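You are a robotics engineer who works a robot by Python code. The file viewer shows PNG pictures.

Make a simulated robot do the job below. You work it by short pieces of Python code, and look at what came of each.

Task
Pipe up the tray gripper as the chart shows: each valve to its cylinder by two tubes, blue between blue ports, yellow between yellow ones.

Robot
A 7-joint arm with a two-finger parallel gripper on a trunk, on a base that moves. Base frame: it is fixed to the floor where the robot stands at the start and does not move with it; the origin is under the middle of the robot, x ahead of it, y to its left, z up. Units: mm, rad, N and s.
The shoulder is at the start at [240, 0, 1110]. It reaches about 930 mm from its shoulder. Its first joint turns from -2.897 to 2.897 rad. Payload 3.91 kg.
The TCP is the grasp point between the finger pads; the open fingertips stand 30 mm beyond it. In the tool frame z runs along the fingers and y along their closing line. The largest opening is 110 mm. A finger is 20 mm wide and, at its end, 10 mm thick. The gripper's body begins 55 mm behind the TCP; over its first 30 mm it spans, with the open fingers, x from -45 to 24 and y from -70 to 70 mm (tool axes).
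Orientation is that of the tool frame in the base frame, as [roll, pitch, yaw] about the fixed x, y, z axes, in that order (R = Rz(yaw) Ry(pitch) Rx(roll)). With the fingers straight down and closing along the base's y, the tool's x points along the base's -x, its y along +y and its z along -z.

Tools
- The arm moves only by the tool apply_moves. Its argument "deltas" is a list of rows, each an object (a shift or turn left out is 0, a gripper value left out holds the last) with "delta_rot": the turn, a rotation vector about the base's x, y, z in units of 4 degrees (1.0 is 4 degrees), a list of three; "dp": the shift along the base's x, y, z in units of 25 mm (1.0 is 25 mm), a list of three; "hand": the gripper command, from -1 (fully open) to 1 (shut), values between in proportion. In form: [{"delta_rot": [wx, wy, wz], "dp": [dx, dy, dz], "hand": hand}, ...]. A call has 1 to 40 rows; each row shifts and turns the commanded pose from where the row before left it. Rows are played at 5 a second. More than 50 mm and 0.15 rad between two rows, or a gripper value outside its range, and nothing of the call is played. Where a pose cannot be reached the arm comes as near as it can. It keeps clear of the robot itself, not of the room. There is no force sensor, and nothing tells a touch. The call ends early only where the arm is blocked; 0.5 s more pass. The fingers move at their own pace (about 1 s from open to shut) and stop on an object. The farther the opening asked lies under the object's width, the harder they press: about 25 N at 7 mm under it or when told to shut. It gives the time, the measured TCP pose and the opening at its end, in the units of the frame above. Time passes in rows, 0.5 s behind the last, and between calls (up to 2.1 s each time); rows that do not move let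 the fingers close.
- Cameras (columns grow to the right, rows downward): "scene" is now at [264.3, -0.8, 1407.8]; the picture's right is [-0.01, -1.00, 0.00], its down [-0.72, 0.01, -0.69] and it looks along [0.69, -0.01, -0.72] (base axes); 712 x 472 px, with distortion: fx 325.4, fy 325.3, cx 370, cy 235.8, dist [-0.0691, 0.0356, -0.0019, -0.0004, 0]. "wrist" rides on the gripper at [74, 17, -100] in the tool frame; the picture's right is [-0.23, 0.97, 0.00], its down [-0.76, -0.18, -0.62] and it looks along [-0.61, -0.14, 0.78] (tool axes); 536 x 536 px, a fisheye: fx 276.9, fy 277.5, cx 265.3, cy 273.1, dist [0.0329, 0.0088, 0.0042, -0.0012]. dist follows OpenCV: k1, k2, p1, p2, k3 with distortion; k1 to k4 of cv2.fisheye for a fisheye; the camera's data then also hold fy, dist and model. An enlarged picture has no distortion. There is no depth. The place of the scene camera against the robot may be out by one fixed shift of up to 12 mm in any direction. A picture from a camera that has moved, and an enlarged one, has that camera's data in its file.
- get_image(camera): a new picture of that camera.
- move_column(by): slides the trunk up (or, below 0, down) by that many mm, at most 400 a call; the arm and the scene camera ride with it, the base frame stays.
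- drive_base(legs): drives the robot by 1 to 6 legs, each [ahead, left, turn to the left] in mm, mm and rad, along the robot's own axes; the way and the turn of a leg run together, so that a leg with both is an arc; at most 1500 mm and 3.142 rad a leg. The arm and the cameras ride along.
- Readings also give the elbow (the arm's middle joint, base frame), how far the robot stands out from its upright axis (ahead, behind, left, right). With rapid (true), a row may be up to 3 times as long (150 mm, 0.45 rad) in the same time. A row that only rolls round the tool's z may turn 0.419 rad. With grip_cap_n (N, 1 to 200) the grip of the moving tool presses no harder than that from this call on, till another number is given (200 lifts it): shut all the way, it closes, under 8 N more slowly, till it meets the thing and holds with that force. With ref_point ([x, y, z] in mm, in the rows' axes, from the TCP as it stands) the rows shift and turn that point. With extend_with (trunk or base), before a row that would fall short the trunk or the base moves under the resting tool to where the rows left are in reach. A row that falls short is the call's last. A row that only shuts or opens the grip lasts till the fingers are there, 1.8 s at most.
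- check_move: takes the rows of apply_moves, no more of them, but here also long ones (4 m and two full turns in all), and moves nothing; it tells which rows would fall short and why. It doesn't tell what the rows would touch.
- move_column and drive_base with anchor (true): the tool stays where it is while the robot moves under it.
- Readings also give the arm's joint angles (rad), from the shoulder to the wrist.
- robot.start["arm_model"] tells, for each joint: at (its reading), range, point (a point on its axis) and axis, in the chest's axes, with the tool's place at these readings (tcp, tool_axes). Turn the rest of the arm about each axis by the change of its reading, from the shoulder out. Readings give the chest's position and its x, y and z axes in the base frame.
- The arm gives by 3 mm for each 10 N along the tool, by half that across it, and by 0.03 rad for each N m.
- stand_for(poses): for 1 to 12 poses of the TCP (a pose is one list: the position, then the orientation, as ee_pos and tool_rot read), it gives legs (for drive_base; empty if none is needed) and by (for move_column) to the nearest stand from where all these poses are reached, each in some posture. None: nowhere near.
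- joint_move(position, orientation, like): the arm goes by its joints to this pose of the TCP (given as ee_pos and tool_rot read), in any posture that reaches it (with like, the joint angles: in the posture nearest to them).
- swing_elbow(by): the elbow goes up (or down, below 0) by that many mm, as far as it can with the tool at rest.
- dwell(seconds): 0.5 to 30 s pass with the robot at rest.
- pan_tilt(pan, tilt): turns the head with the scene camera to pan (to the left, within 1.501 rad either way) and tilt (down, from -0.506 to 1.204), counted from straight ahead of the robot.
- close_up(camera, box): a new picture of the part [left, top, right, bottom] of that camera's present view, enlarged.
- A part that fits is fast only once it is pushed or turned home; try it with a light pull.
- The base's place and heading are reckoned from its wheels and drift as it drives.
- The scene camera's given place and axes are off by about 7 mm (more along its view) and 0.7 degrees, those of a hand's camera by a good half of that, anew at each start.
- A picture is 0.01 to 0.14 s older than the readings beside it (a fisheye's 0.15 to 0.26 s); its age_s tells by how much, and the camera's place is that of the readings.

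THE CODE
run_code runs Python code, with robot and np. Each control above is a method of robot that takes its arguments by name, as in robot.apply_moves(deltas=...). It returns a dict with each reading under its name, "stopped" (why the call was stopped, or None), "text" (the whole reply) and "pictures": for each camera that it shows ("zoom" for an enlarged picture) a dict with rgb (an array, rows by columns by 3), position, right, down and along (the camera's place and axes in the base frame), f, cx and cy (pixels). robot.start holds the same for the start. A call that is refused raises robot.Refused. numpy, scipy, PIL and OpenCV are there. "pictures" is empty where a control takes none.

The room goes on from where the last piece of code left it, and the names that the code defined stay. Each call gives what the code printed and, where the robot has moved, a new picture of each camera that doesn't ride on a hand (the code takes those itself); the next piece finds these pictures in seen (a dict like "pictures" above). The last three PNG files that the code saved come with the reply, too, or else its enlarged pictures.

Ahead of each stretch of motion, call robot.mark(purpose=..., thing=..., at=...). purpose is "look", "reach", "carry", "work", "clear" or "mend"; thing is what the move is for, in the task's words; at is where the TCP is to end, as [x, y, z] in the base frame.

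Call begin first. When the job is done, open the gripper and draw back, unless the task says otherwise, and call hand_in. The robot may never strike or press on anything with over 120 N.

Request:
begin()

```text
The code runs in /workdir/runs/start0.
time_s: 0.0
ee_pos: [410.9, 250.3, 1197.7]
tool_rot: [-3.141, 0.0, -3.141]
finger_gap: 109.9
joint angles: [0.278, 2.004, -0.906, 2.094, -0.838, 1.848, -1.066]
elbow: [553.7, -61.1, 1281.2]
trunk travel left (down, up): [-625.0, 57.0]
robot x, y, heading: [3.1, -1.4, -0.002]
stands out: [631.0, 340.0, 340.0, 340.0]
chest position: [140.0, 0.1, 1109.8]
chest axes: [[1.0, 0.0, 0.0], [0.0, 1.0, 0.0], [0.0, 0.0, 1.0]]
head pan, tilt: [-0.009, 0.806]
at 0 s; pictures: scene
```

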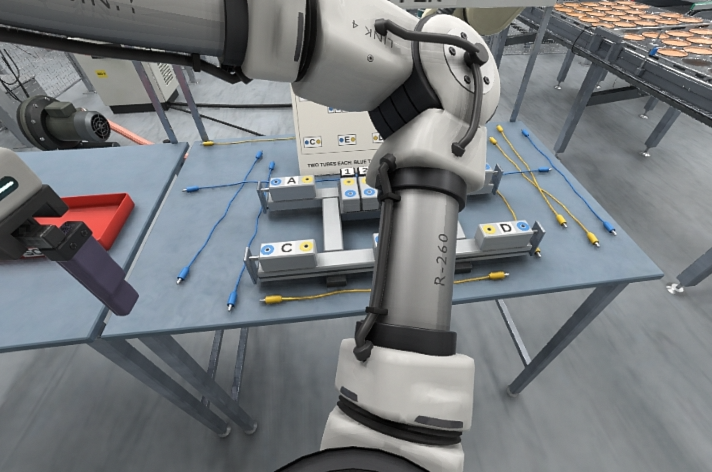

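```python
import json
for k,v in robot.start.items():
    if k!='pictures': print(k, v)
print({k:{a:b for a,b in v.items() if a!='rgb'} for k,v in robot.start['pictures'].items()})
from PIL import Image
r=robot.get_image(camera='wrist')
p=r['pictures']['wrist']
print({a:b for a,b in p.items() if a!='rgb'})
Image.fromarray(p['rgb']).resize((1072,1072)).save('w.png')
r=robot.close_up(camera='scene',box=[160,80,400,320])
Image.fromarray(r['pictures']['zoom']['rgb']).save('z1.png')
print({a:b for a,b in r['pictures']['zoom'].items() if a!='rgb'},r['pictures']['zoom']['rgb'].shape)
r=robot.close_up(camera='scene',box=[430,90,660,320])
Image.fromarray(r['pictures']['zoom']['rgb']).save('z2.png')
```

```text
stopped None
text time_s: 0.0
ee_pos: [410.9, 250.3, 1197.7]
tool_rot: [-3.141, 0.0, -3.141]
finger_gap: 109.9
joint angles: [0.278, 2.004, -0.906, 2.094, -0.838, 1.848, -1.066]
elbow: [553.7, -61.1, 1281.2]
trunk travel left (down, up): [-625.0, 57.0]
robot x, y, heading: [3.1, -1.4, -0.002]
stands out: [631.0, 340.0, 340.0, 340.0]
chest position: [140.0, 0.1, 1109.8]
chest axes: [[1.0, 0.0, 0.0], [0.0, 1.0, 0.0], [0.0, 0.0, 1.0]]
head pan, tilt: [-0.009, 0.806]
time_s 0.0
ee_pos [410.9, 250.3, 1197.7]
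tool_rot [-3.141, 0.0, -3.141]
finger_gap 109.9
joint angles [0.278, 2.004, -0.906, 2.094, -0.838, 1.848, -1.066]
elbow [553.7, -61.1, 1281.2]
trunk travel left (down, up) [-625.0, 57.0]
robot x, y, heading [3.1, -1.4, -0.002]
stands out [631.0, 340.0, 340.0, 340.0]
chest position [140.0, 0.1, 1109.8]
chest axes [[1.0, 0.0, 0.0], [0.0, 1.0, 0.0], [0.0, 0.0, 1.0]]
head pan, tilt [-0.009, 0.806]
arm_model {'at': [0.27768, 2.00381, -0.90617, 2.0944, -0.83758, 1.84918, -1.06605], 'range': [[-2.86234, 2.86234], [-1.15192, 2.16421], [-2.56563, 2.56563], [0.03491, 2.56563], [-2.86234, 2.86234], [-2.00713, 2.00713], [-3.00197, 3.00197]], 'point': [[100.0, 0.0, 100.0], [100.0, 0.0, 0.0], [194.3, -26.9, 45.3], [413.1, -60.4, 170.8], [385.6, 43.6, 225.2], [271.7, 249.5, 292.5], [271.7, 249.5, 222.5]], 'axis': [[0.0, 0.0, -1.0], [-0.2742, -0.9617, 0.0], [0.8729, -0.2488, 0.4197], [-0.4868, -0.5026, 0.7145], [-0.4652, 0.8414, 0.2749], [-0.8751, -0.4839, 0.0001], [-0.0002, 0.0001, -1.0]], 'slides': [False, False, False, False, False, False, False], 'tcp': [271.7, 249.6, 87.5], 'tool_axes': [[-1.0, -0.0003, 0.0002], [-0.0003, 1.0, 0.0001], [-0.0002, 0.0001, -1.0]]}
{'scene': {'position': array([ 2.6430e+02, -8.0000e-01,  1.4078e+03]), 'right': array([-0.0081, -1.    ,  0.    ]), 'down': array([-0.7213,  0.0059, -0.6926]), 'along': array([ 0.6926, -0.0056, -0.7213]), 'f': 325.4, 'cx': 370.0, 'cy': 235.8, 'fy': 325.3, 'dist': array([-0.0691,  0.0356, -0.0019, -0.0004,  0.    ]), 'model': 'radial', 'age_s': 0.101}, 'wrist': {'position': array([ 336.9,  266.9, 1298.2]), 'right': array([ 2.281e-01,  9.737e-01, -3.000e-04]), 'down': array([ 0.7625, -0.1784,  0.6218]), 'along': array([ 0.6055, -0.142 , -0.7831]), 'f': 276.9, 'cx': 265.3, 'cy': 273.1, 'fy': 277.5, 'dist': array([ 0.0329,  0.0088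,  0.0042, -0.0012]), 'model': 'fisheye', 'age_s': 0.183}}
{'position': array([ 336.9,  266.9, 1298.2]), 'right': array([ 2.281e-01,  9.737e-01, -3.000e-04]), 'down': array([ 0.7625, -0.1784,  0.6218]), 'along': array([ 0.6055, -0.142 , -0.7831]), 'f': 276.9, 'cx': 265.3, 'cy': 273.1, 'fy': 277.5, 'dist': array([ 0.0329,  0.0088,  0.0042, -0.0012]), 'model': 'fisheye', 'age_s': 0.183}
{'position': array([ 2.6430e+02, -8.0000e-01,  1.4078e+03]), 'right': array([-0.0081, -1.    ,  0.    ]), 'down': array([-0.7213,  0.0059, -0.6926]), 'along': array([ 0.6926, -0.0056, -0.7213]), 'f': 626.0, 'cx': 534.4, 'cy': 307.5, 'age_s': 0.101} (475, 712, 3)
at 0 s; pictures: w.png, z1.png, z2.png
```

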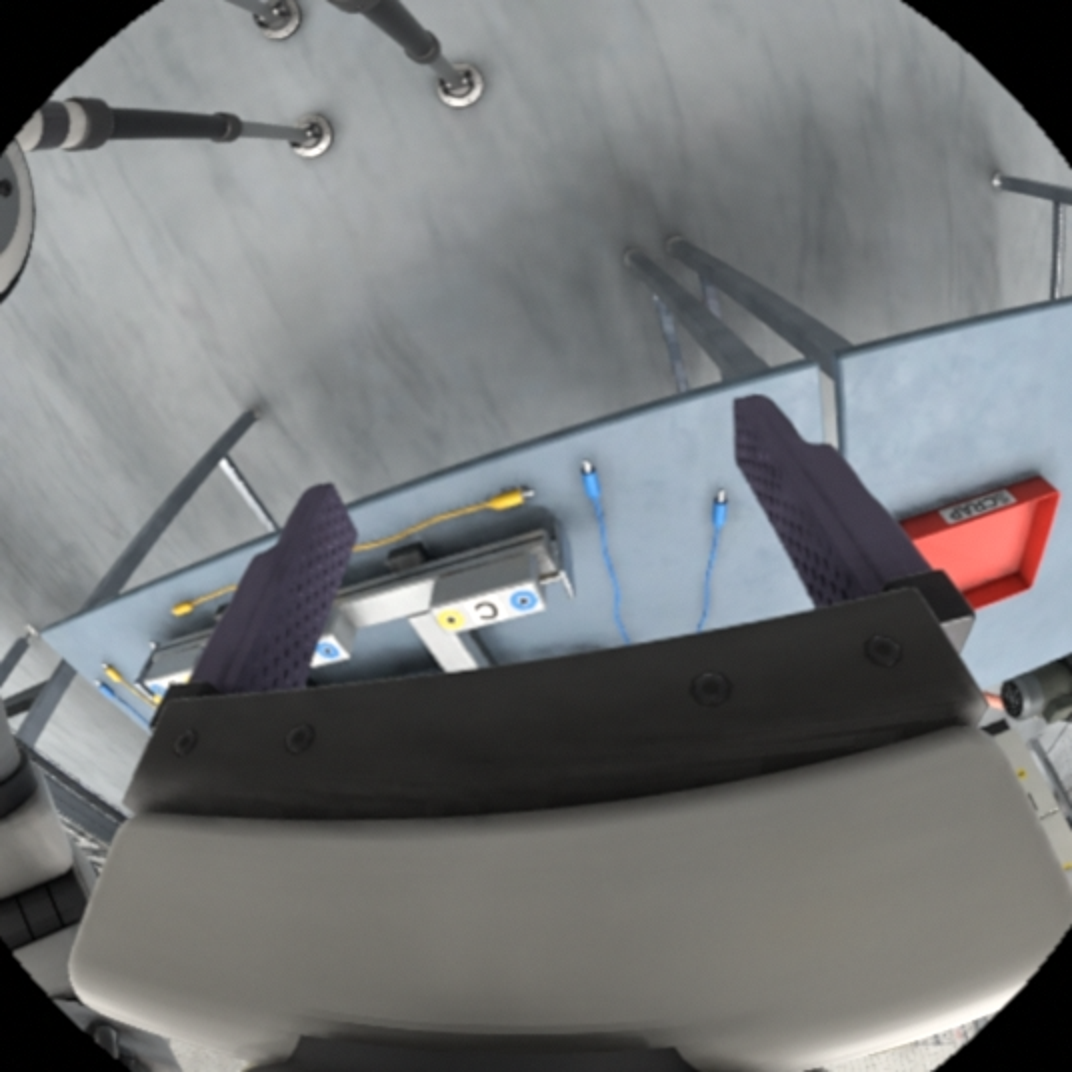

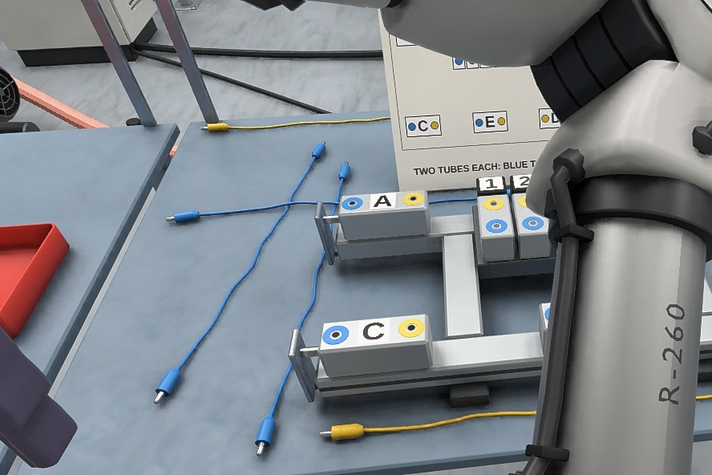

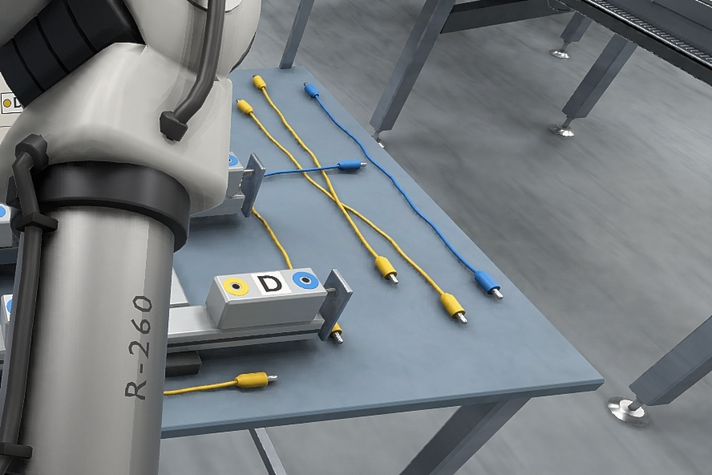

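```python
import cv2, numpy as np
from scipy.spatial.transform import Rotation as Rot
from PIL import Image, ImageDraw
np.set_printoptions(precision=3,suppress=True,linewidth=160)
def camK(c): return np.array([[c['f'],0,c['cx']],[0,c.get('fy',c['f']),c['cy']],[0,0,1.]])
def camR(c):
    R=np.array([c['right'],c['down'],c['along']],float).T
    u,s,vt=np.linalg.svd(R); return u@vt
def ray(c,uv):
    uv=np.array(uv,float).reshape(-1,1,2)
    m=c.get('model')
    if m=='fisheye': n=cv2.fisheye.undistortPoints(uv,camK(c),np.array(c['dist'],float))
    elif m=='radial': n=cv2.undistortPoints(uv,camK(c),np.array(c['dist'],float))
    else: n=(uv-[c['cx'],c['cy']])/[c['f'],c.get('fy',c['f'])]
    n=n.reshape(-1,2); d=np.c_[n,np.ones(len(n))]@camR(c).T
    d/=np.linalg.norm(d,axis=1,keepdims=True)
    return d[0] if len(d)==1 else d
def proj(c,P):
    P=np.array(P,float).reshape(-1,3); X=(P-c['position'])@camR(c)
    m=c.get('model')
    if m=='fisheye':
        r=np.hypot(X[:,0],X[:,1]); th=np.arctan2(r,X[:,2]); k=c['dist']
        td=th*(1+k[0]*th**2+k[1]*th**4+k[2]*th**6+k[3]*th**8)
        uv=np.c_[c['f']*td*X[:,0]/np.maximum(r,1e-9)+c['cx'],c['fy']*td*X[:,1]/np.maximum(r,1e-9)+c['cy']]
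    elif m=='radial': uv=cv2.projectPoints(X,np.zeros(3),np.zeros(3),camK(c),np.array(c['dist'],float))[0].reshape(-1,2)
    else: uv=X[:,:2]/X[:,2:]*[c['f'],c.get('fy',c['f'])]+[c['cx'],c['cy']]
    return uv[0] if len(uv)==1 else uv
def onz(c,uv,z):
    d=ray(c,uv); p=np.array(c['position'],float)
    if d.ndim==1: return p+d*(z-p[2])/d[2]
    return p+d*((z-p[2])/d[:,2])[:,None]
def tri(obs):
    A=np.zeros((3,3));b=np.zeros(3)
    L=[]
    for c,uv in obs:
        d=ray(c,uv);M=np.eye(3)-np.outer(d,d);A+=M;b+=M@c['position'];L.append((M,c['position']))
    X=np.linalg.solve(A,b)
    return X,[round(float(np.linalg.norm(M@(X-p))),2) for M,p in L]
S0=robot.start['pictures']['scene'];W0=robot.start['pictures']['wrist']
Z1=robot.close_up(camera='scene',box=[160,80,400,320])['pictures']['zoom']
for a,b in [((335,335),(524,600)),((412,327),(452,620)),((260,454),(587,463)),((157,401),(722,491)),((321,434),(533,493))]:
    print(tri([(Z1,a),(W0,(b[0]/2-.25,b[1]/2-.25))]))
AM=robot.start['arm_model']
def fk(q,chest=np.array([140,0.1,1109.8])):
    R=np.eye(3);t=np.zeros(3);pts=[];axs=[]
    for i in range(7):
        p=np.array(AM['point'][i]);a=np.array(AM['axis'][i]);a=a/np.linalg.norm(a)
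        pts.append(R@p+t+chest);axs.append(R@a)
        Ri=Rot.from_rotvec(a*(q[i]-AM['at'][i])).as_matrix()
        t=R@(p-Ri@p)+t;R=R@Ri
    return R@np.array(AM['tcp'])+t+chest,R@np.array(AM['tool_axes']).T,np.array(pts),np.array(axs)
print(fk(AM['at']))
print(fk(np.zeros(7)))
```

```text
(array([658.259, 185.841, 957.851]), [2.38, 2.38])
(array([672.749, 115.115, 952.773]), [2.22, 2.22])
(array([581.121, 259.468, 878.479]), [0.72, 0.72])
(array([635.184, 377.098, 885.48 ]), [2.12, 2.12])
(array([602.548, 206.349, 877.481]), [0.14, 0.14])
(array([ 411.7,  249.7, 1197.3]), array([[-1., -0., -0.],
       [-0.,  1.,  0.],
       [ 0.,  0., -1.]]), array([[ 240. ,    0.1, 1209.8],
       [ 240. ,    0.1, 1109.8],
       [ 334.3,  -26.8, 1155.1],
       [ 553.1,  -60.3, 1280.6],
       [ 525.6,   43.7, 1335. ],
       [ 411.7,  249.6, 1402.3],
       [ 411.7,  249.6, 1332.3]]), array([[ 0.   ,  0.   , -1.   ],
       [-0.274, -0.962,  0.   ],
       [ 0.873, -0.249,  0.42 ],
       [-0.487, -0.503,  0.714],
       [-0.465,  0.841,  0.275],
       [-0.875, -0.484,  0.   ],
       [-0.   ,  0.   , -1.   ]]))
(array([240.033,   0.203, 184.785]), array([[-1.,  0.,  0.],
       [ 0.,  1.,  0.],
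       [-0.,  0., -1.]]), array([[ 240.   ,    0.1  , 1209.8  ],
       [ 240.   ,    0.1  , 1109.8  ],
       [ 239.972,    0.087, 1001.781],
       [ 275.258,    0.107,  749.787],
       [ 239.957,    0.134,  634.525],
       [ 239.975,    0.102,  389.785],
       [ 239.994,    0.113,  319.785]]), array([[ 0.,  0., -1.],
       [-0., -1.,  0.],
       [ 0.,  0., -1.],
       [-0., -1., -0.],
       [ 0.,  0., -1.],
       [-0., -1., -0.],
       [ 0.,  0., -1.]]))
at 0 s; pictures: 005_zoom.png
```

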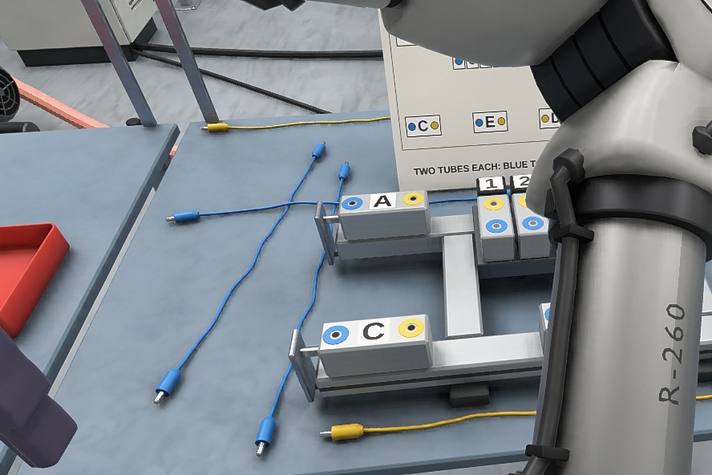

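```python
import time, os
print(os.cpu_count())
def zoom(cam,box):
    return robot.close_up(camera=cam,box=[int(round(b)) for b in box])['pictures']['zoom']
def save(p,name,s=1):
    im=Image.fromarray(p['rgb'] if isinstance(p,dict) else p)
    if s!=1: im=im.resize((int(im.width*s),int(im.height*s)),Image.LANCZOS)
    im.save(name)
a=zoom('wrist',[70,220,210,360]);save(a,'a.png',1.5);print(a['rgb'].shape,{k:v for k,v in a.items() if k!='rgb'})
b=zoom('scene',[0,170,160,330]);save(b,'b.png',1.5);print(b['rgb'].shape,{k:v for k,v in b.items() if k!='rgb'})
c=zoom('scene',[215,235,333,313]);save(c,'c.png',1.5);print(c['rgb'].shape,{k:v for k,v in c.items() if k!='rgb'})
```

```text
2
(536, 536, 3) {'position': array([ 336.9,  266.9, 1298.2]), 'right': array([ 0.228,  0.974, -0.   ]), 'down': array([ 0.762, -0.178,  0.622]), 'along': array([ 0.606, -0.142, -0.783]), 'f': 814.7, 'cx': 700.5, 'cy': 205.2, 'age_s': 0.183}
(475, 712, 3) {'position': array([ 264.3,   -0.8, 1407.8]), 'right': array([-0.008, -1.   ,  0.   ]), 'down': array([-0.721,  0.006, -0.693]), 'along': array([ 0.693, -0.006, -0.721]), 'f': 932.9, 'cx': 1095.9, 'cy': 193.1, 'age_s': 0.101}
(475, 712, 3) {'position': array([ 264.3,   -0.8, 1407.8]), 'right': array([-0.008, -1.   ,  0.   ]), 'down': array([-0.721,  0.006, -0.693]), 'along': array([ 0.693, -0.006, -0.721]), 'f': 1919.4, 'cx': 930.3, 'cy': 7.2, 'age_s': 0.101}
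at 0 s; pictures: a.png, b.png, c.png
```

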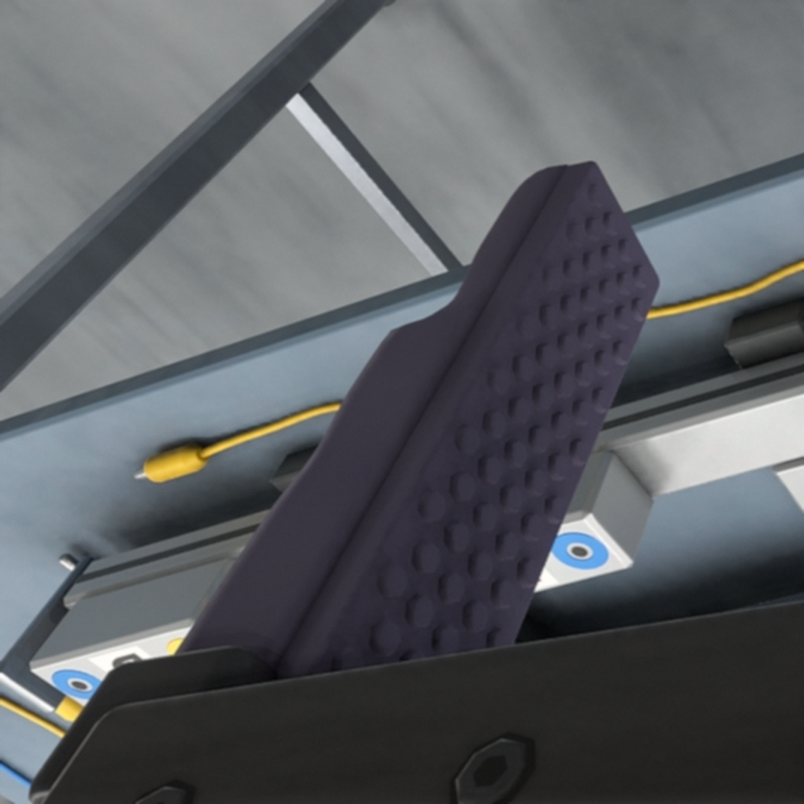

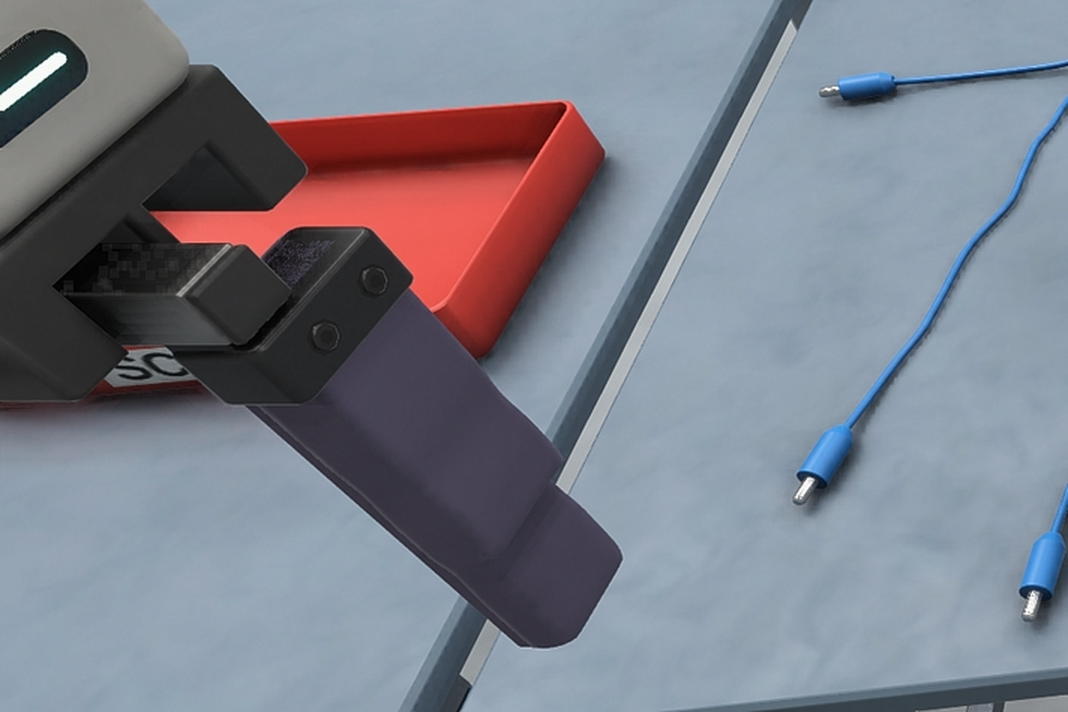

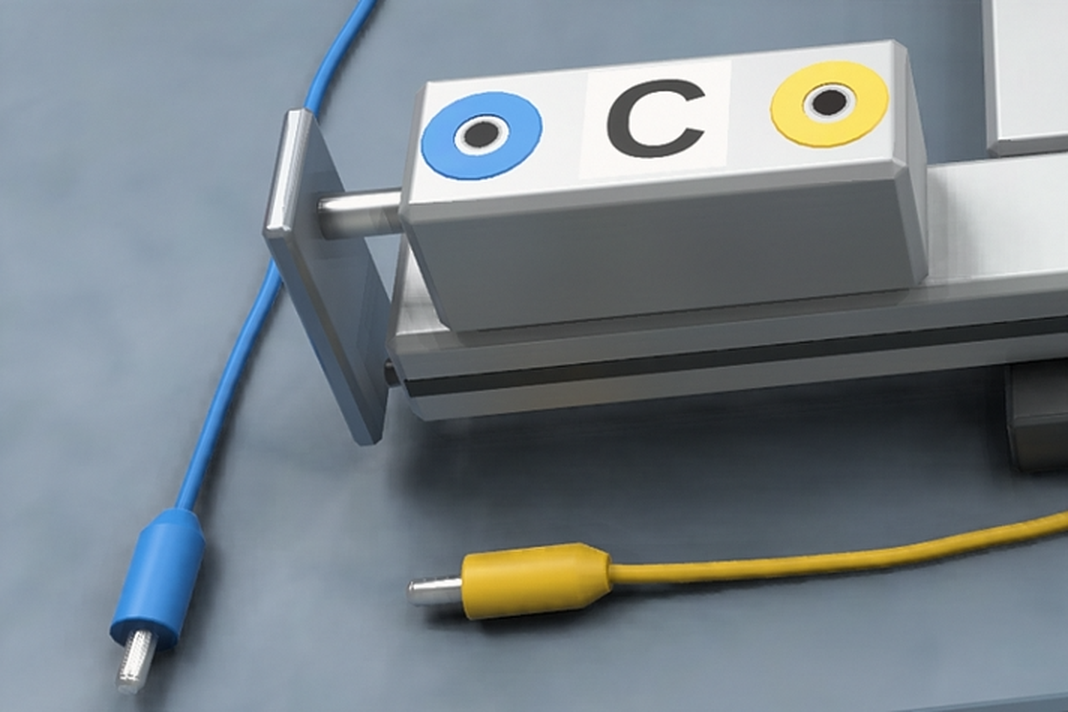

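```python
a=zoom('scene',[175,135,293,213]);save(a,'a.png',1.5)
b=zoom('scene',[480,115,598,193]);save(b,'b.png',1.5)
c=zoom('scene',[500,165,630,265]);save(c,'c.png',1.5)
Z2=zoom('scene',[430,90,660,320])
for nm,c_,pts in [('L1',Z1,[(157,401),(323,143)]),('L2',Z1,[(260,454),(347,162)]),('L3',Z1,[(167,219)]),('Yb',Z1,[(202,129)]),('Yf',Z1,[(321,434)]),('Yf2',Z2,[(277,378)]),('R1',Z2,[(304,82),(501,297)]),('YR1',Z2,[(253,73),(395,281)]),('YR2',Z2,[(238,100),(465,321)]),('R2',Z2,[(367,165)]),('YR3',Z2,[(339,341)]),('corner',Z2,[(603,380),(300,66)]),('corner',Z1,[(197,121),(400,193)])]:
    P=[onz(c_,p,878) for p in pts];print(nm,P,np.linalg.norm(P[0]-P[-1]))
```

```text
L1 [array([643.143, 383.425, 878.   ]), array([1133.582,  323.918,  878.   ])] 494.03618037786583
L2 [array([580.568, 259.541, 878.   ]), array([1079.974,  275.655,  878.   ])] 499.6655504329958
L3 [array([943.63 , 492.511, 878.   ])] 0.0
Yb [array([1177.198,  528.887,  878.   ])] 0.0
Yf [array([602.382, 206.174, 878.   ])] 0.0
Yf2 [array([ 659.883, -288.762,  878.   ])] 0.0
R1 [array([1270.269, -522.294,  878.   ]), array([ 771.641, -578.065,  878.   ])] 501.7367438789049
YR1 [array([1302.122, -446.146,  878.   ]), array([ 798.392, -469.012,  878.   ])] 504.2489709679949
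YR2 [array([1212.365, -396.642,  878.   ]), array([ 735.553, -518.622,  878.   ])] 492.16727094207647
R2 [array([1031.054, -530.652,  878.   ])] 0.0
YR3 [array([ 708.155, -369.869,  878.   ])] 0.0
corner [array([ 654.701, -617.335,  878.   ]), array([1326.57 , -534.382,  878.   ])] 676.9710305234378
corner [array([1202.44 ,  546.132,  878.   ]), array([1000.485,  184.534,  878.   ])] 414.17233481906396
at 0 s; pictures: a.png, b.png, c.png
```

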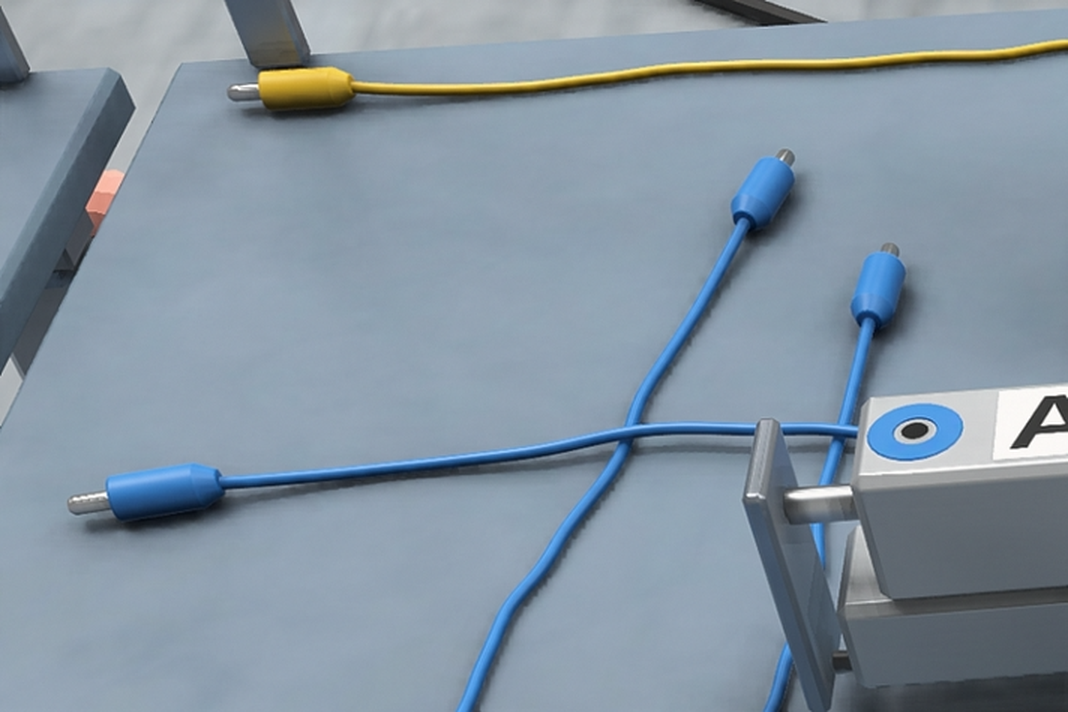

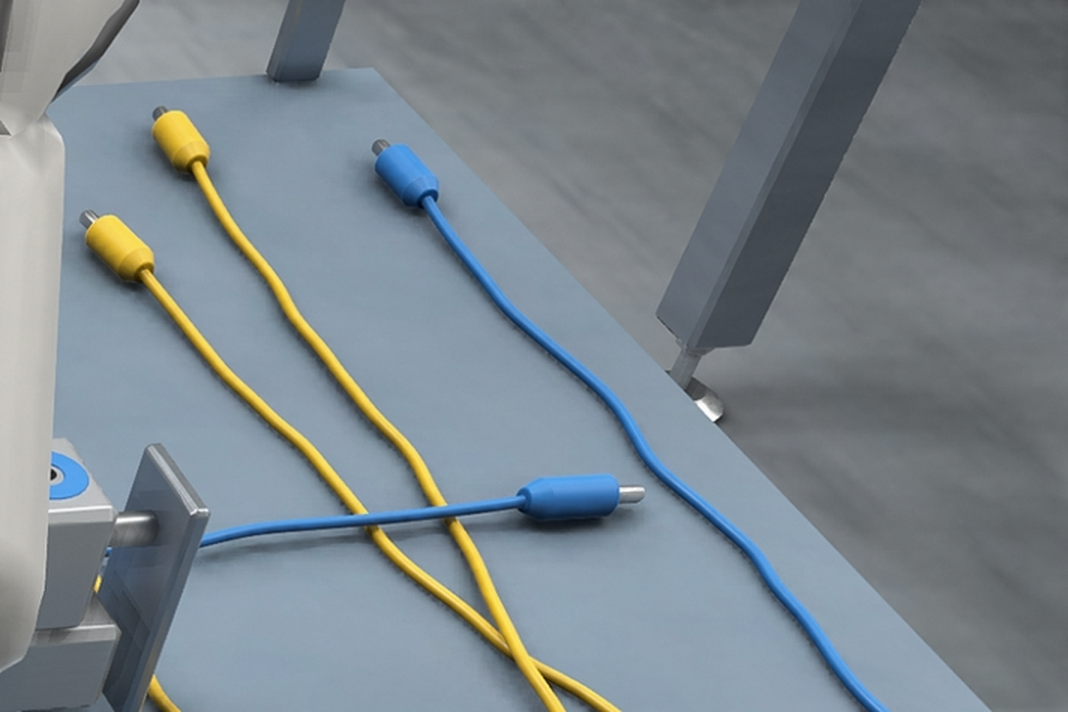

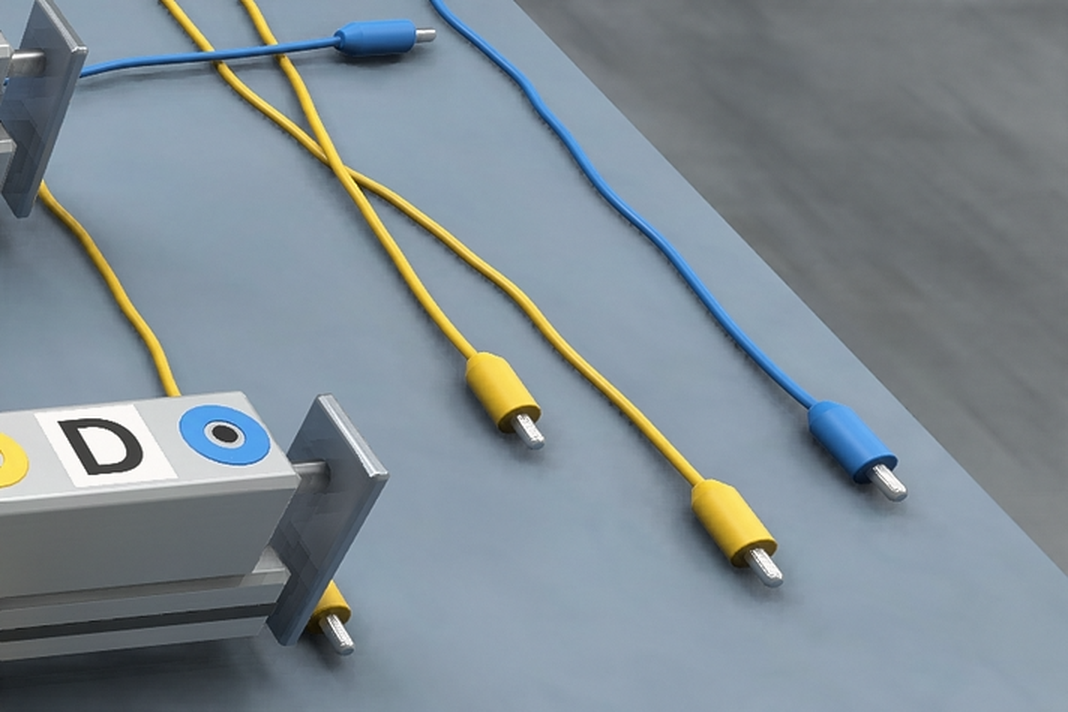

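```python
from scipy.interpolate import CubicSpline, PchipInterpolator
from scipy.spatial.transform import Slerp, RotationSpline
def rpy2R(r): return Rot.from_euler('xyz',r).as_matrix()
def R2rpy(R): return Rot.from_matrix(R).as_euler('xyz')
def Rz(d): return Rot.from_euler('z',d,degrees=True).as_matrix()
R0=np.array([[-1,0,0],[0,1,0],[0,0,-1.]])
def Rtool(yaw,tilt):
    # yaw: azimuth that the side away from the camera faces; tilt>0: fingers point to that azimuth, <0: to the camera's side
    return Rz(yaw)@Rot.from_euler('y',-tilt,degrees=True).as_matrix()@R0
ST={'r':robot.start,'p':np.array(robot.start['ee_pos'],float),'R':rpy2R(robot.start['tool_rot']),'hand':-1.0}
LOG=[]
def meas(r=None):
    r=r or ST['r']; return np.array(r['ee_pos'],float),rpy2R(r['tool_rot'])
def gap2h(g): return float(np.clip(1-2*g/110.,-1,1))
def rows_from(poses,hands=None,p=None,R=None):
    p=ST['p'].copy() if p is None else p;R=ST['R'].copy() if R is None else R;rows=[]
    for i,(pi,Ri) in enumerate(poses):
        row={'dp':[float(x) for x in (pi-p)/25.],'delta_rot':[float(x) for x in Rot.from_matrix(Ri@R.T).as_rotvec()/np.radians(4)]}
        if hands is not None and hands[i] is not None: row['hand']=float(hands[i])
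        rows.append(row);p=pi;R=Ri
    return rows
def show(r):
    print('t',r['time_s'],'pos',r['ee_pos'],'rot',r['tool_rot'],'gap',r['finger_gap'],'q',r['joint angles'],'elbow',r['elbow'],'chest',r['chest position'],'stopped',r['stopped'])
def line(p1,R1,n,p0=None,R0_=None,ease=True):
    p0=ST['p'] if p0 is None else p0;Ra=ST['R'] if R0_ is None else R0_
    w=Rot.from_matrix(R1@Ra.T).as_rotvec();out=[]
    for i in range(1,n+1):
        s=i/n
        if ease: s=0.5*s+0.5*(0.5-0.5*np.cos(np.pi*s))
        out.append((p0+(np.array(p1,float)-p0)*s,Rot.from_rotvec(w*s).as_matrix()@Ra))
    return out
ps=line([600,510,1140],Rtool(-60,0),11)
rows=rows_from(ps)
print(robot.check_move(deltas=rows)['text'])
```

```text
every row is in reach
at 0 s; pictures: scene
```

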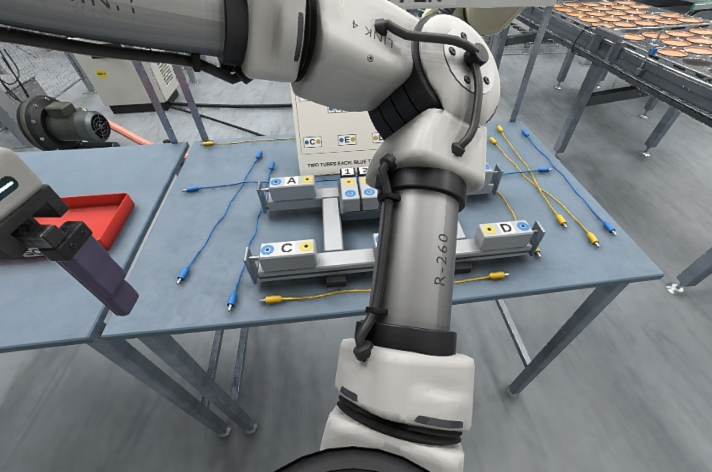

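```python
def play(poses,hands=None,**kw):
    rows=rows_from(poses,hands)
    r=robot.apply_moves(deltas=rows,**kw)
    ST['r']=r;ST['p']=np.array(poses[-1][0],float);ST['R']=poses[-1][1]
    if hands is not None:
        hh=[h for h in hands if h is not None]
        if hh: ST['hand']=hh[-1]
    p,R=meas(r);show(r)
    print('   err',p-ST['p'],np.degrees(Rot.from_matrix(R@ST['R'].T).as_rotvec()))
    LOG.append((ST['p'].copy(),ST['R'].copy(),{k:v for k,v in r.items() if k!='pictures'}))
    return r
robot.mark(purpose='look',thing='chart and tray gripper',at=[600,510,1140])
r=play(ps)
print(r['text'],r['pictures'].keys())
W1=robot.get_image(camera='wrist')['pictures']['wrist'];save(W1,'w.png',2)
```

```text
t 2.6 pos [601.1, 510.0, 1139.6] rot [-3.138, 0.005, 2.092] gap 109.9 q [-0.428, 1.99, -1.59, 0.984, -1.206, 1.789, -0.646] elbow [521.7, 169.3, 1257.7] chest [140.0, 0.3, 1110.1] stopped None
   err [ 1.1  0.  -0.4] [-0.351  0.035 -0.138]
time_s: 2.6
ee_pos: [601.1, 510.0, 1139.6]
tool_rot: [-3.138, 0.005, 2.092]
finger_gap: 109.9
joint angles: [-0.428, 1.99, -1.59, 0.984, -1.206, 1.789, -0.646]
elbow: [521.7, 169.3, 1257.7]
joints allow a turn about the tool's z of: [3.665, -2.269]
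trunk travel left (down, up): [-625.0, 57.0]
robot x, y, heading: [3.1, -1.4, -0.002]
stands out: [667.0, 340.0, 608.0, 340.0]
chest position: [140.0, 0.3, 1110.1]
chest axes: [[1.0, 0.0, 0.0001], [0.0, 1.0, -0.0002], [-0.0001, 0.0002, 1.0]]
head pan, tilt: [-0.009, 0.806] dict_keys([])
at 3 s; pictures: scene, w.png
```

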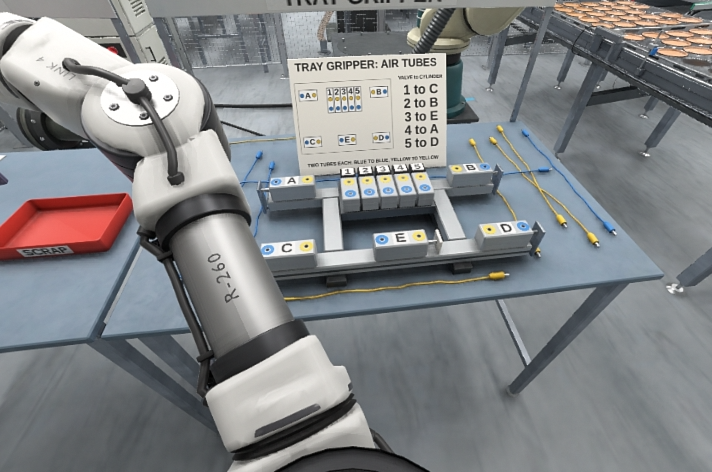

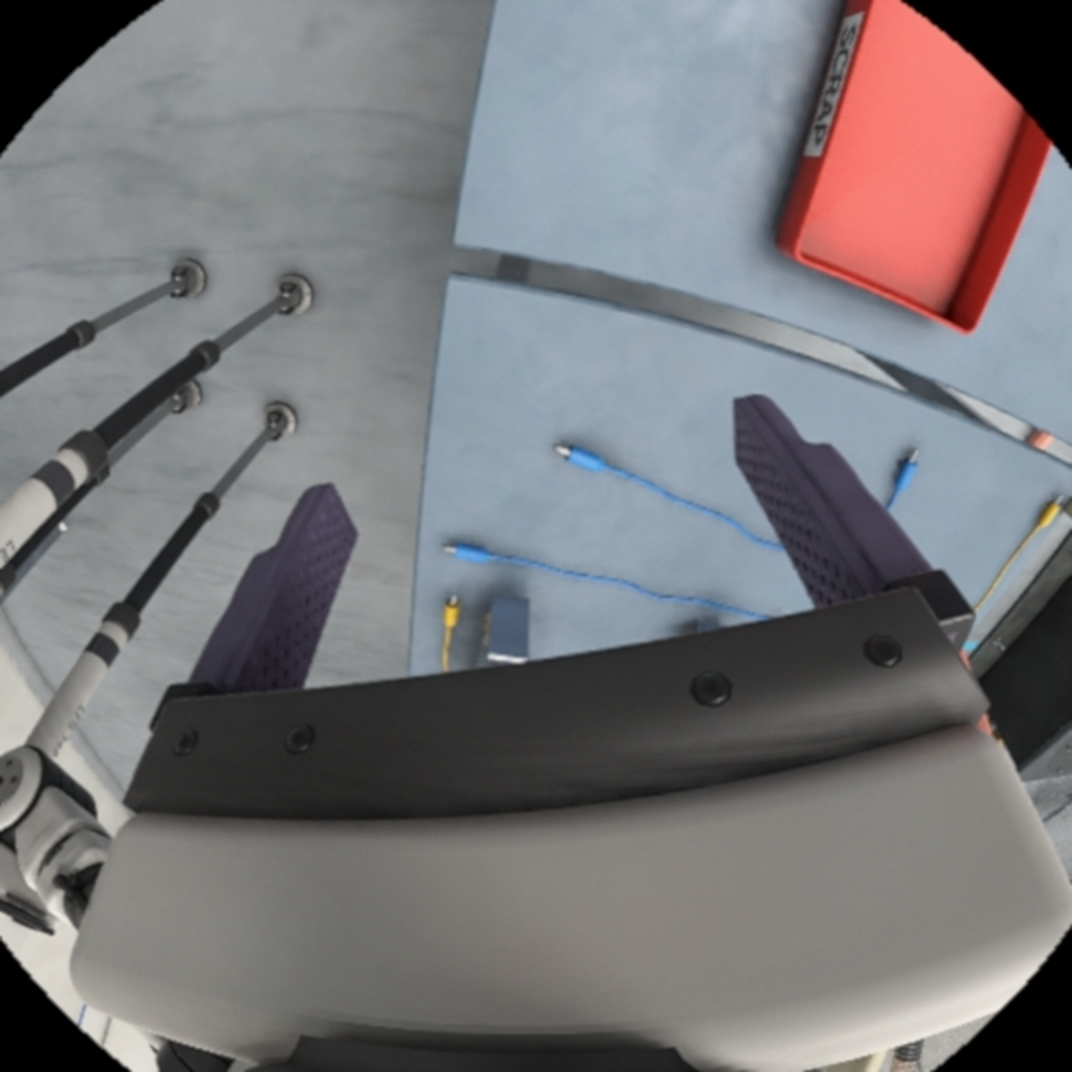

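```python
S1=seen['scene']
a=zoom('scene',[270,45,470,178]);save(a,'a.png',1.5)
ZV=zoom('scene',[325,150,443,228]);save(ZV,'b.png',1.5)
ZR=zoom('scene',[420,115,600,235]);save(ZR,'c.png',1.5)
```

```text
at 3 s; pictures: a.png, b.png, c.png
```

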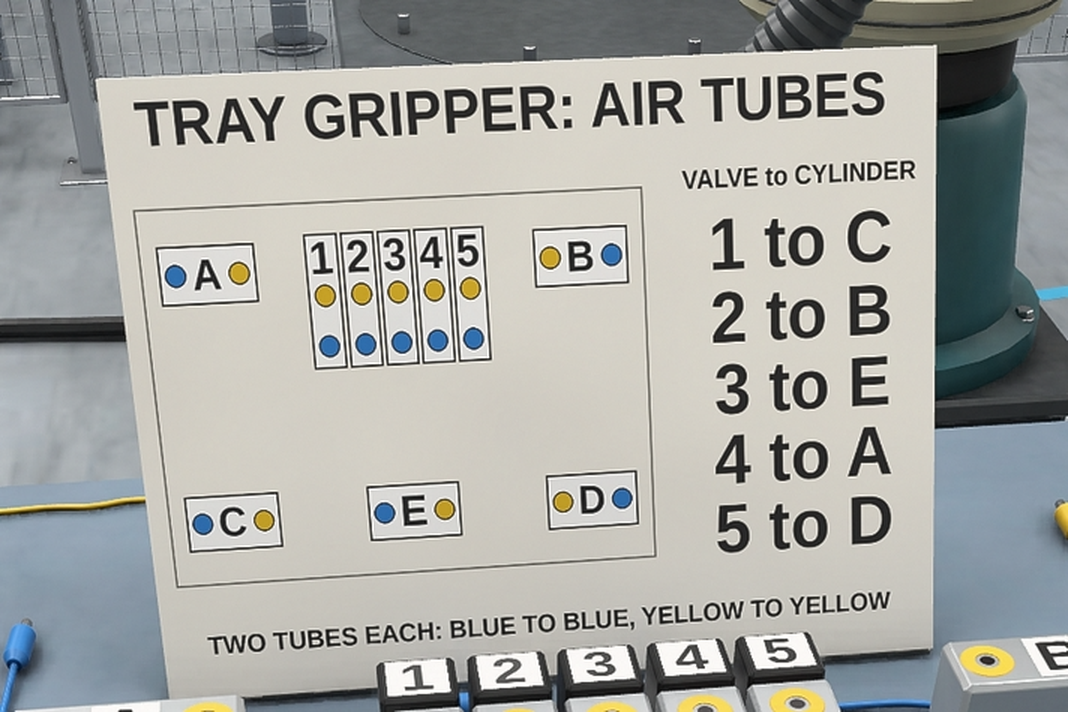

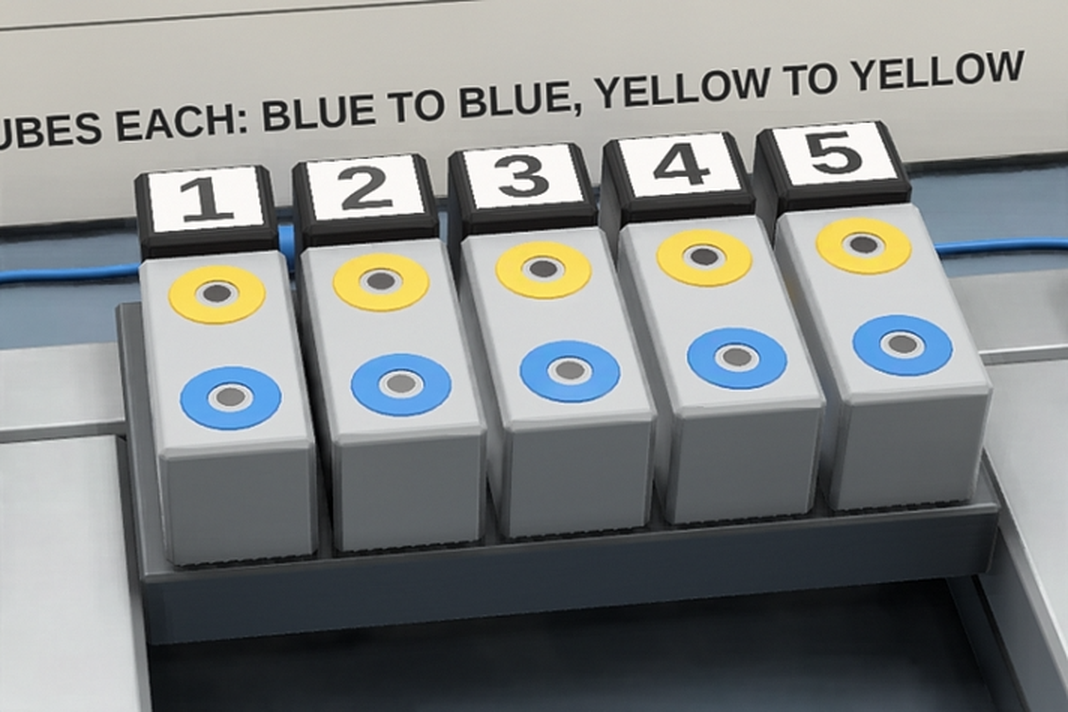

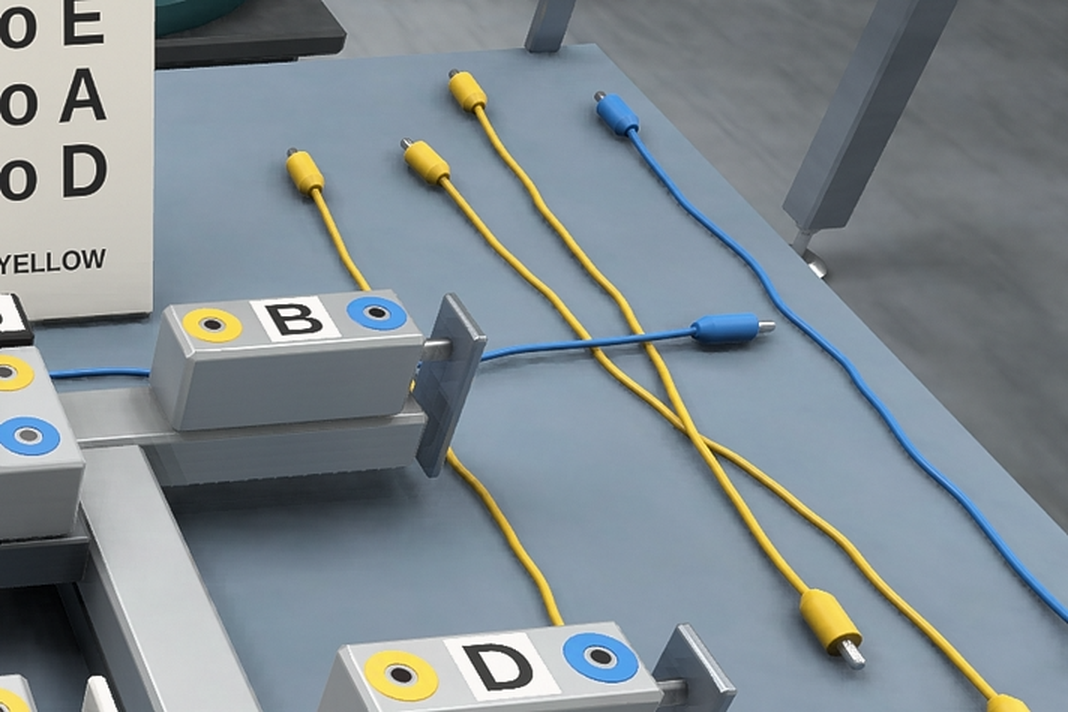

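```python
print(os.getcwd(),sorted(os.listdir('.')))
def cmask(rgb,col):
    h=cv2.cvtColor(rgb,cv2.COLOR_RGB2HSV)
    if col=='b': return ((h[...,0]>95)&(h[...,0]<115)&(h[...,1]>125)&(h[...,2]>60)).astype(np.uint8)
    return ((h[...,0]>15)&(h[...,0]<35)&(h[...,1]>90)&(h[...,2]>60)).astype(np.uint8)
def rings(p):
    out=[]
    for col in 'by':
        m=cmask(p['rgb'],col)
        cs,hi=cv2.findContours(m,cv2.RETR_CCOMP,cv2.CHAIN_APPROX_NONE)
        if hi is None: continue
        for c,h in zip(cs,hi[0]):
            if h[3]<0 and h[2]>=0 and len(c)>40:
                e=cv2.fitEllipse(c);A=np.pi*e[1][0]*e[1][1]/4
                if abs(cv2.contourArea(c)/A-1)<0.04: out.append((col,e,c.reshape(-1,2)))
    return out
ZS={}
for nm,box in {'V':[325,150,443,228],'A':[240,150,358,228],'B':[420,140,538,218],'C':[240,215,358,293],'E':[345,205,463,283],'D':[450,195,568,273]}.items():
    ZS[nm]=z=zoom('scene',box)
    for col,e,c in rings(z):
        P=onz(z,c,955)[:,:2];ee=cv2.fitEllipse(P.astype(np.float32))
        print(nm,col,np.array(ee[0]),np.array(ee[1]))
def topview(ps,z,x0=520,x1=1380,y0=-680,y1=640,s=1.0):
    xs=np.arange(x1,x0,-1/s);ys=np.arange(y1,y0,-1/s);X,Y=np.meshgrid(xs,ys,indexing='ij')
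    out=np.zeros(X.shape+(3,),np.uint8)
    for p in ps:
        uv=proj(p,np.c_[X.ravel(),Y.ravel(),np.full(X.size,z)]).reshape(X.shape+(2,)).astype(np.float32)
        im=cv2.remap(p['rgb'],uv[...,0],uv[...,1],cv2.INTER_CUBIC)
        h,w=p['rgb'].shape[:2];ok=(uv[...,0]>0)&(uv[...,0]<w-1)&(uv[...,1]>0)&(uv[...,1]<h-1)
        out[ok]=im[ok]
    I=Image.fromarray(out);d=ImageDraw.Draw(I)
    for x in range(int(np.ceil(x0/100)*100),x1,100): d.line([(0,(x1-x)*s),(I.width,(x1-x)*s)],fill=(255,0,0),width=1);d.text((2,(x1-x)*s),str(x),fill=(255,255,255))
    for y in range(int(np.ceil(y0/100)*100),y1,100): d.line([((y1-y)*s,0),((y1-y)*s,I.height)],fill=(255,0,0),width=1);d.text(((y1-y)*s+2,2),str(y),fill=(255,255,255))
    return I
ZM=zoom('scene',[270,120,540,300]);ZRR=zoom('scene',[440,105,680,290])
Z1c=dict(Z1);Z1c['rgb']=Z1['rgb'][:,:520]
topview([S0,ZM,ZRR,Z1c],878).save('a.png')
topview([S0,ZM,ZRR,Z1c],955,x0=580,x1=1000,y0=-400,y1=300,s=2).save('b.png')
```

```text
/workdir/runs/start0 ['.link', '.mark', '.new', '.shown', 'a.png', 'b.png', 'c.png', 'now.json', 'pics', 'printed.txt', 'w.png', 'z1.png', 'z2.png']
V b [829.575  38.126] [23.694 24.026]
V b [834.505  -3.691] [23.505 24.08 ]
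V b [839.391 -45.585] [23.382 24.192]
V b [844.299 -87.446] [23.408 24.112]
V b [ 849.201 -129.345] [23.652 24.055]
V y [871.471  43.049] [24.372 24.518]
V y [876.39    1.169] [24.275 24.491]
V y [881.28  -40.681] [24.269 24.471]
V y [886.218 -82.572] [24.272 24.507]
V y [ 891.147 -124.442] [24.234 24.492]
A b [829.452  38.133] [23.724 24.175]
A b [873.713 211.951] [23.448 24.078]
A y [871.376  43.052] [24.273 24.504]
A y [882.152 140.237] [24.14  24.531]
B b [ 849.245 -129.408] [23.436 23.601]
B b [ 932.698 -288.352] [23.382 23.981]
B y [ 924.199 -216.538] [24.379 24.493]
C b [664.521 187.268] [23.707 23.983]
C y [672.907 115.713] [24.283 24.575]
E b [689.701 -26.72 ] [23.884 24.325]
E y [698.101 -98.487] [24.397 24.576]
D b [ 723.125 -312.519] [23.776 24.259]
D y [ 714.683 -240.85 ] [24.359 24.6  ]
at 3 s; pictures: a.png, b.png
```

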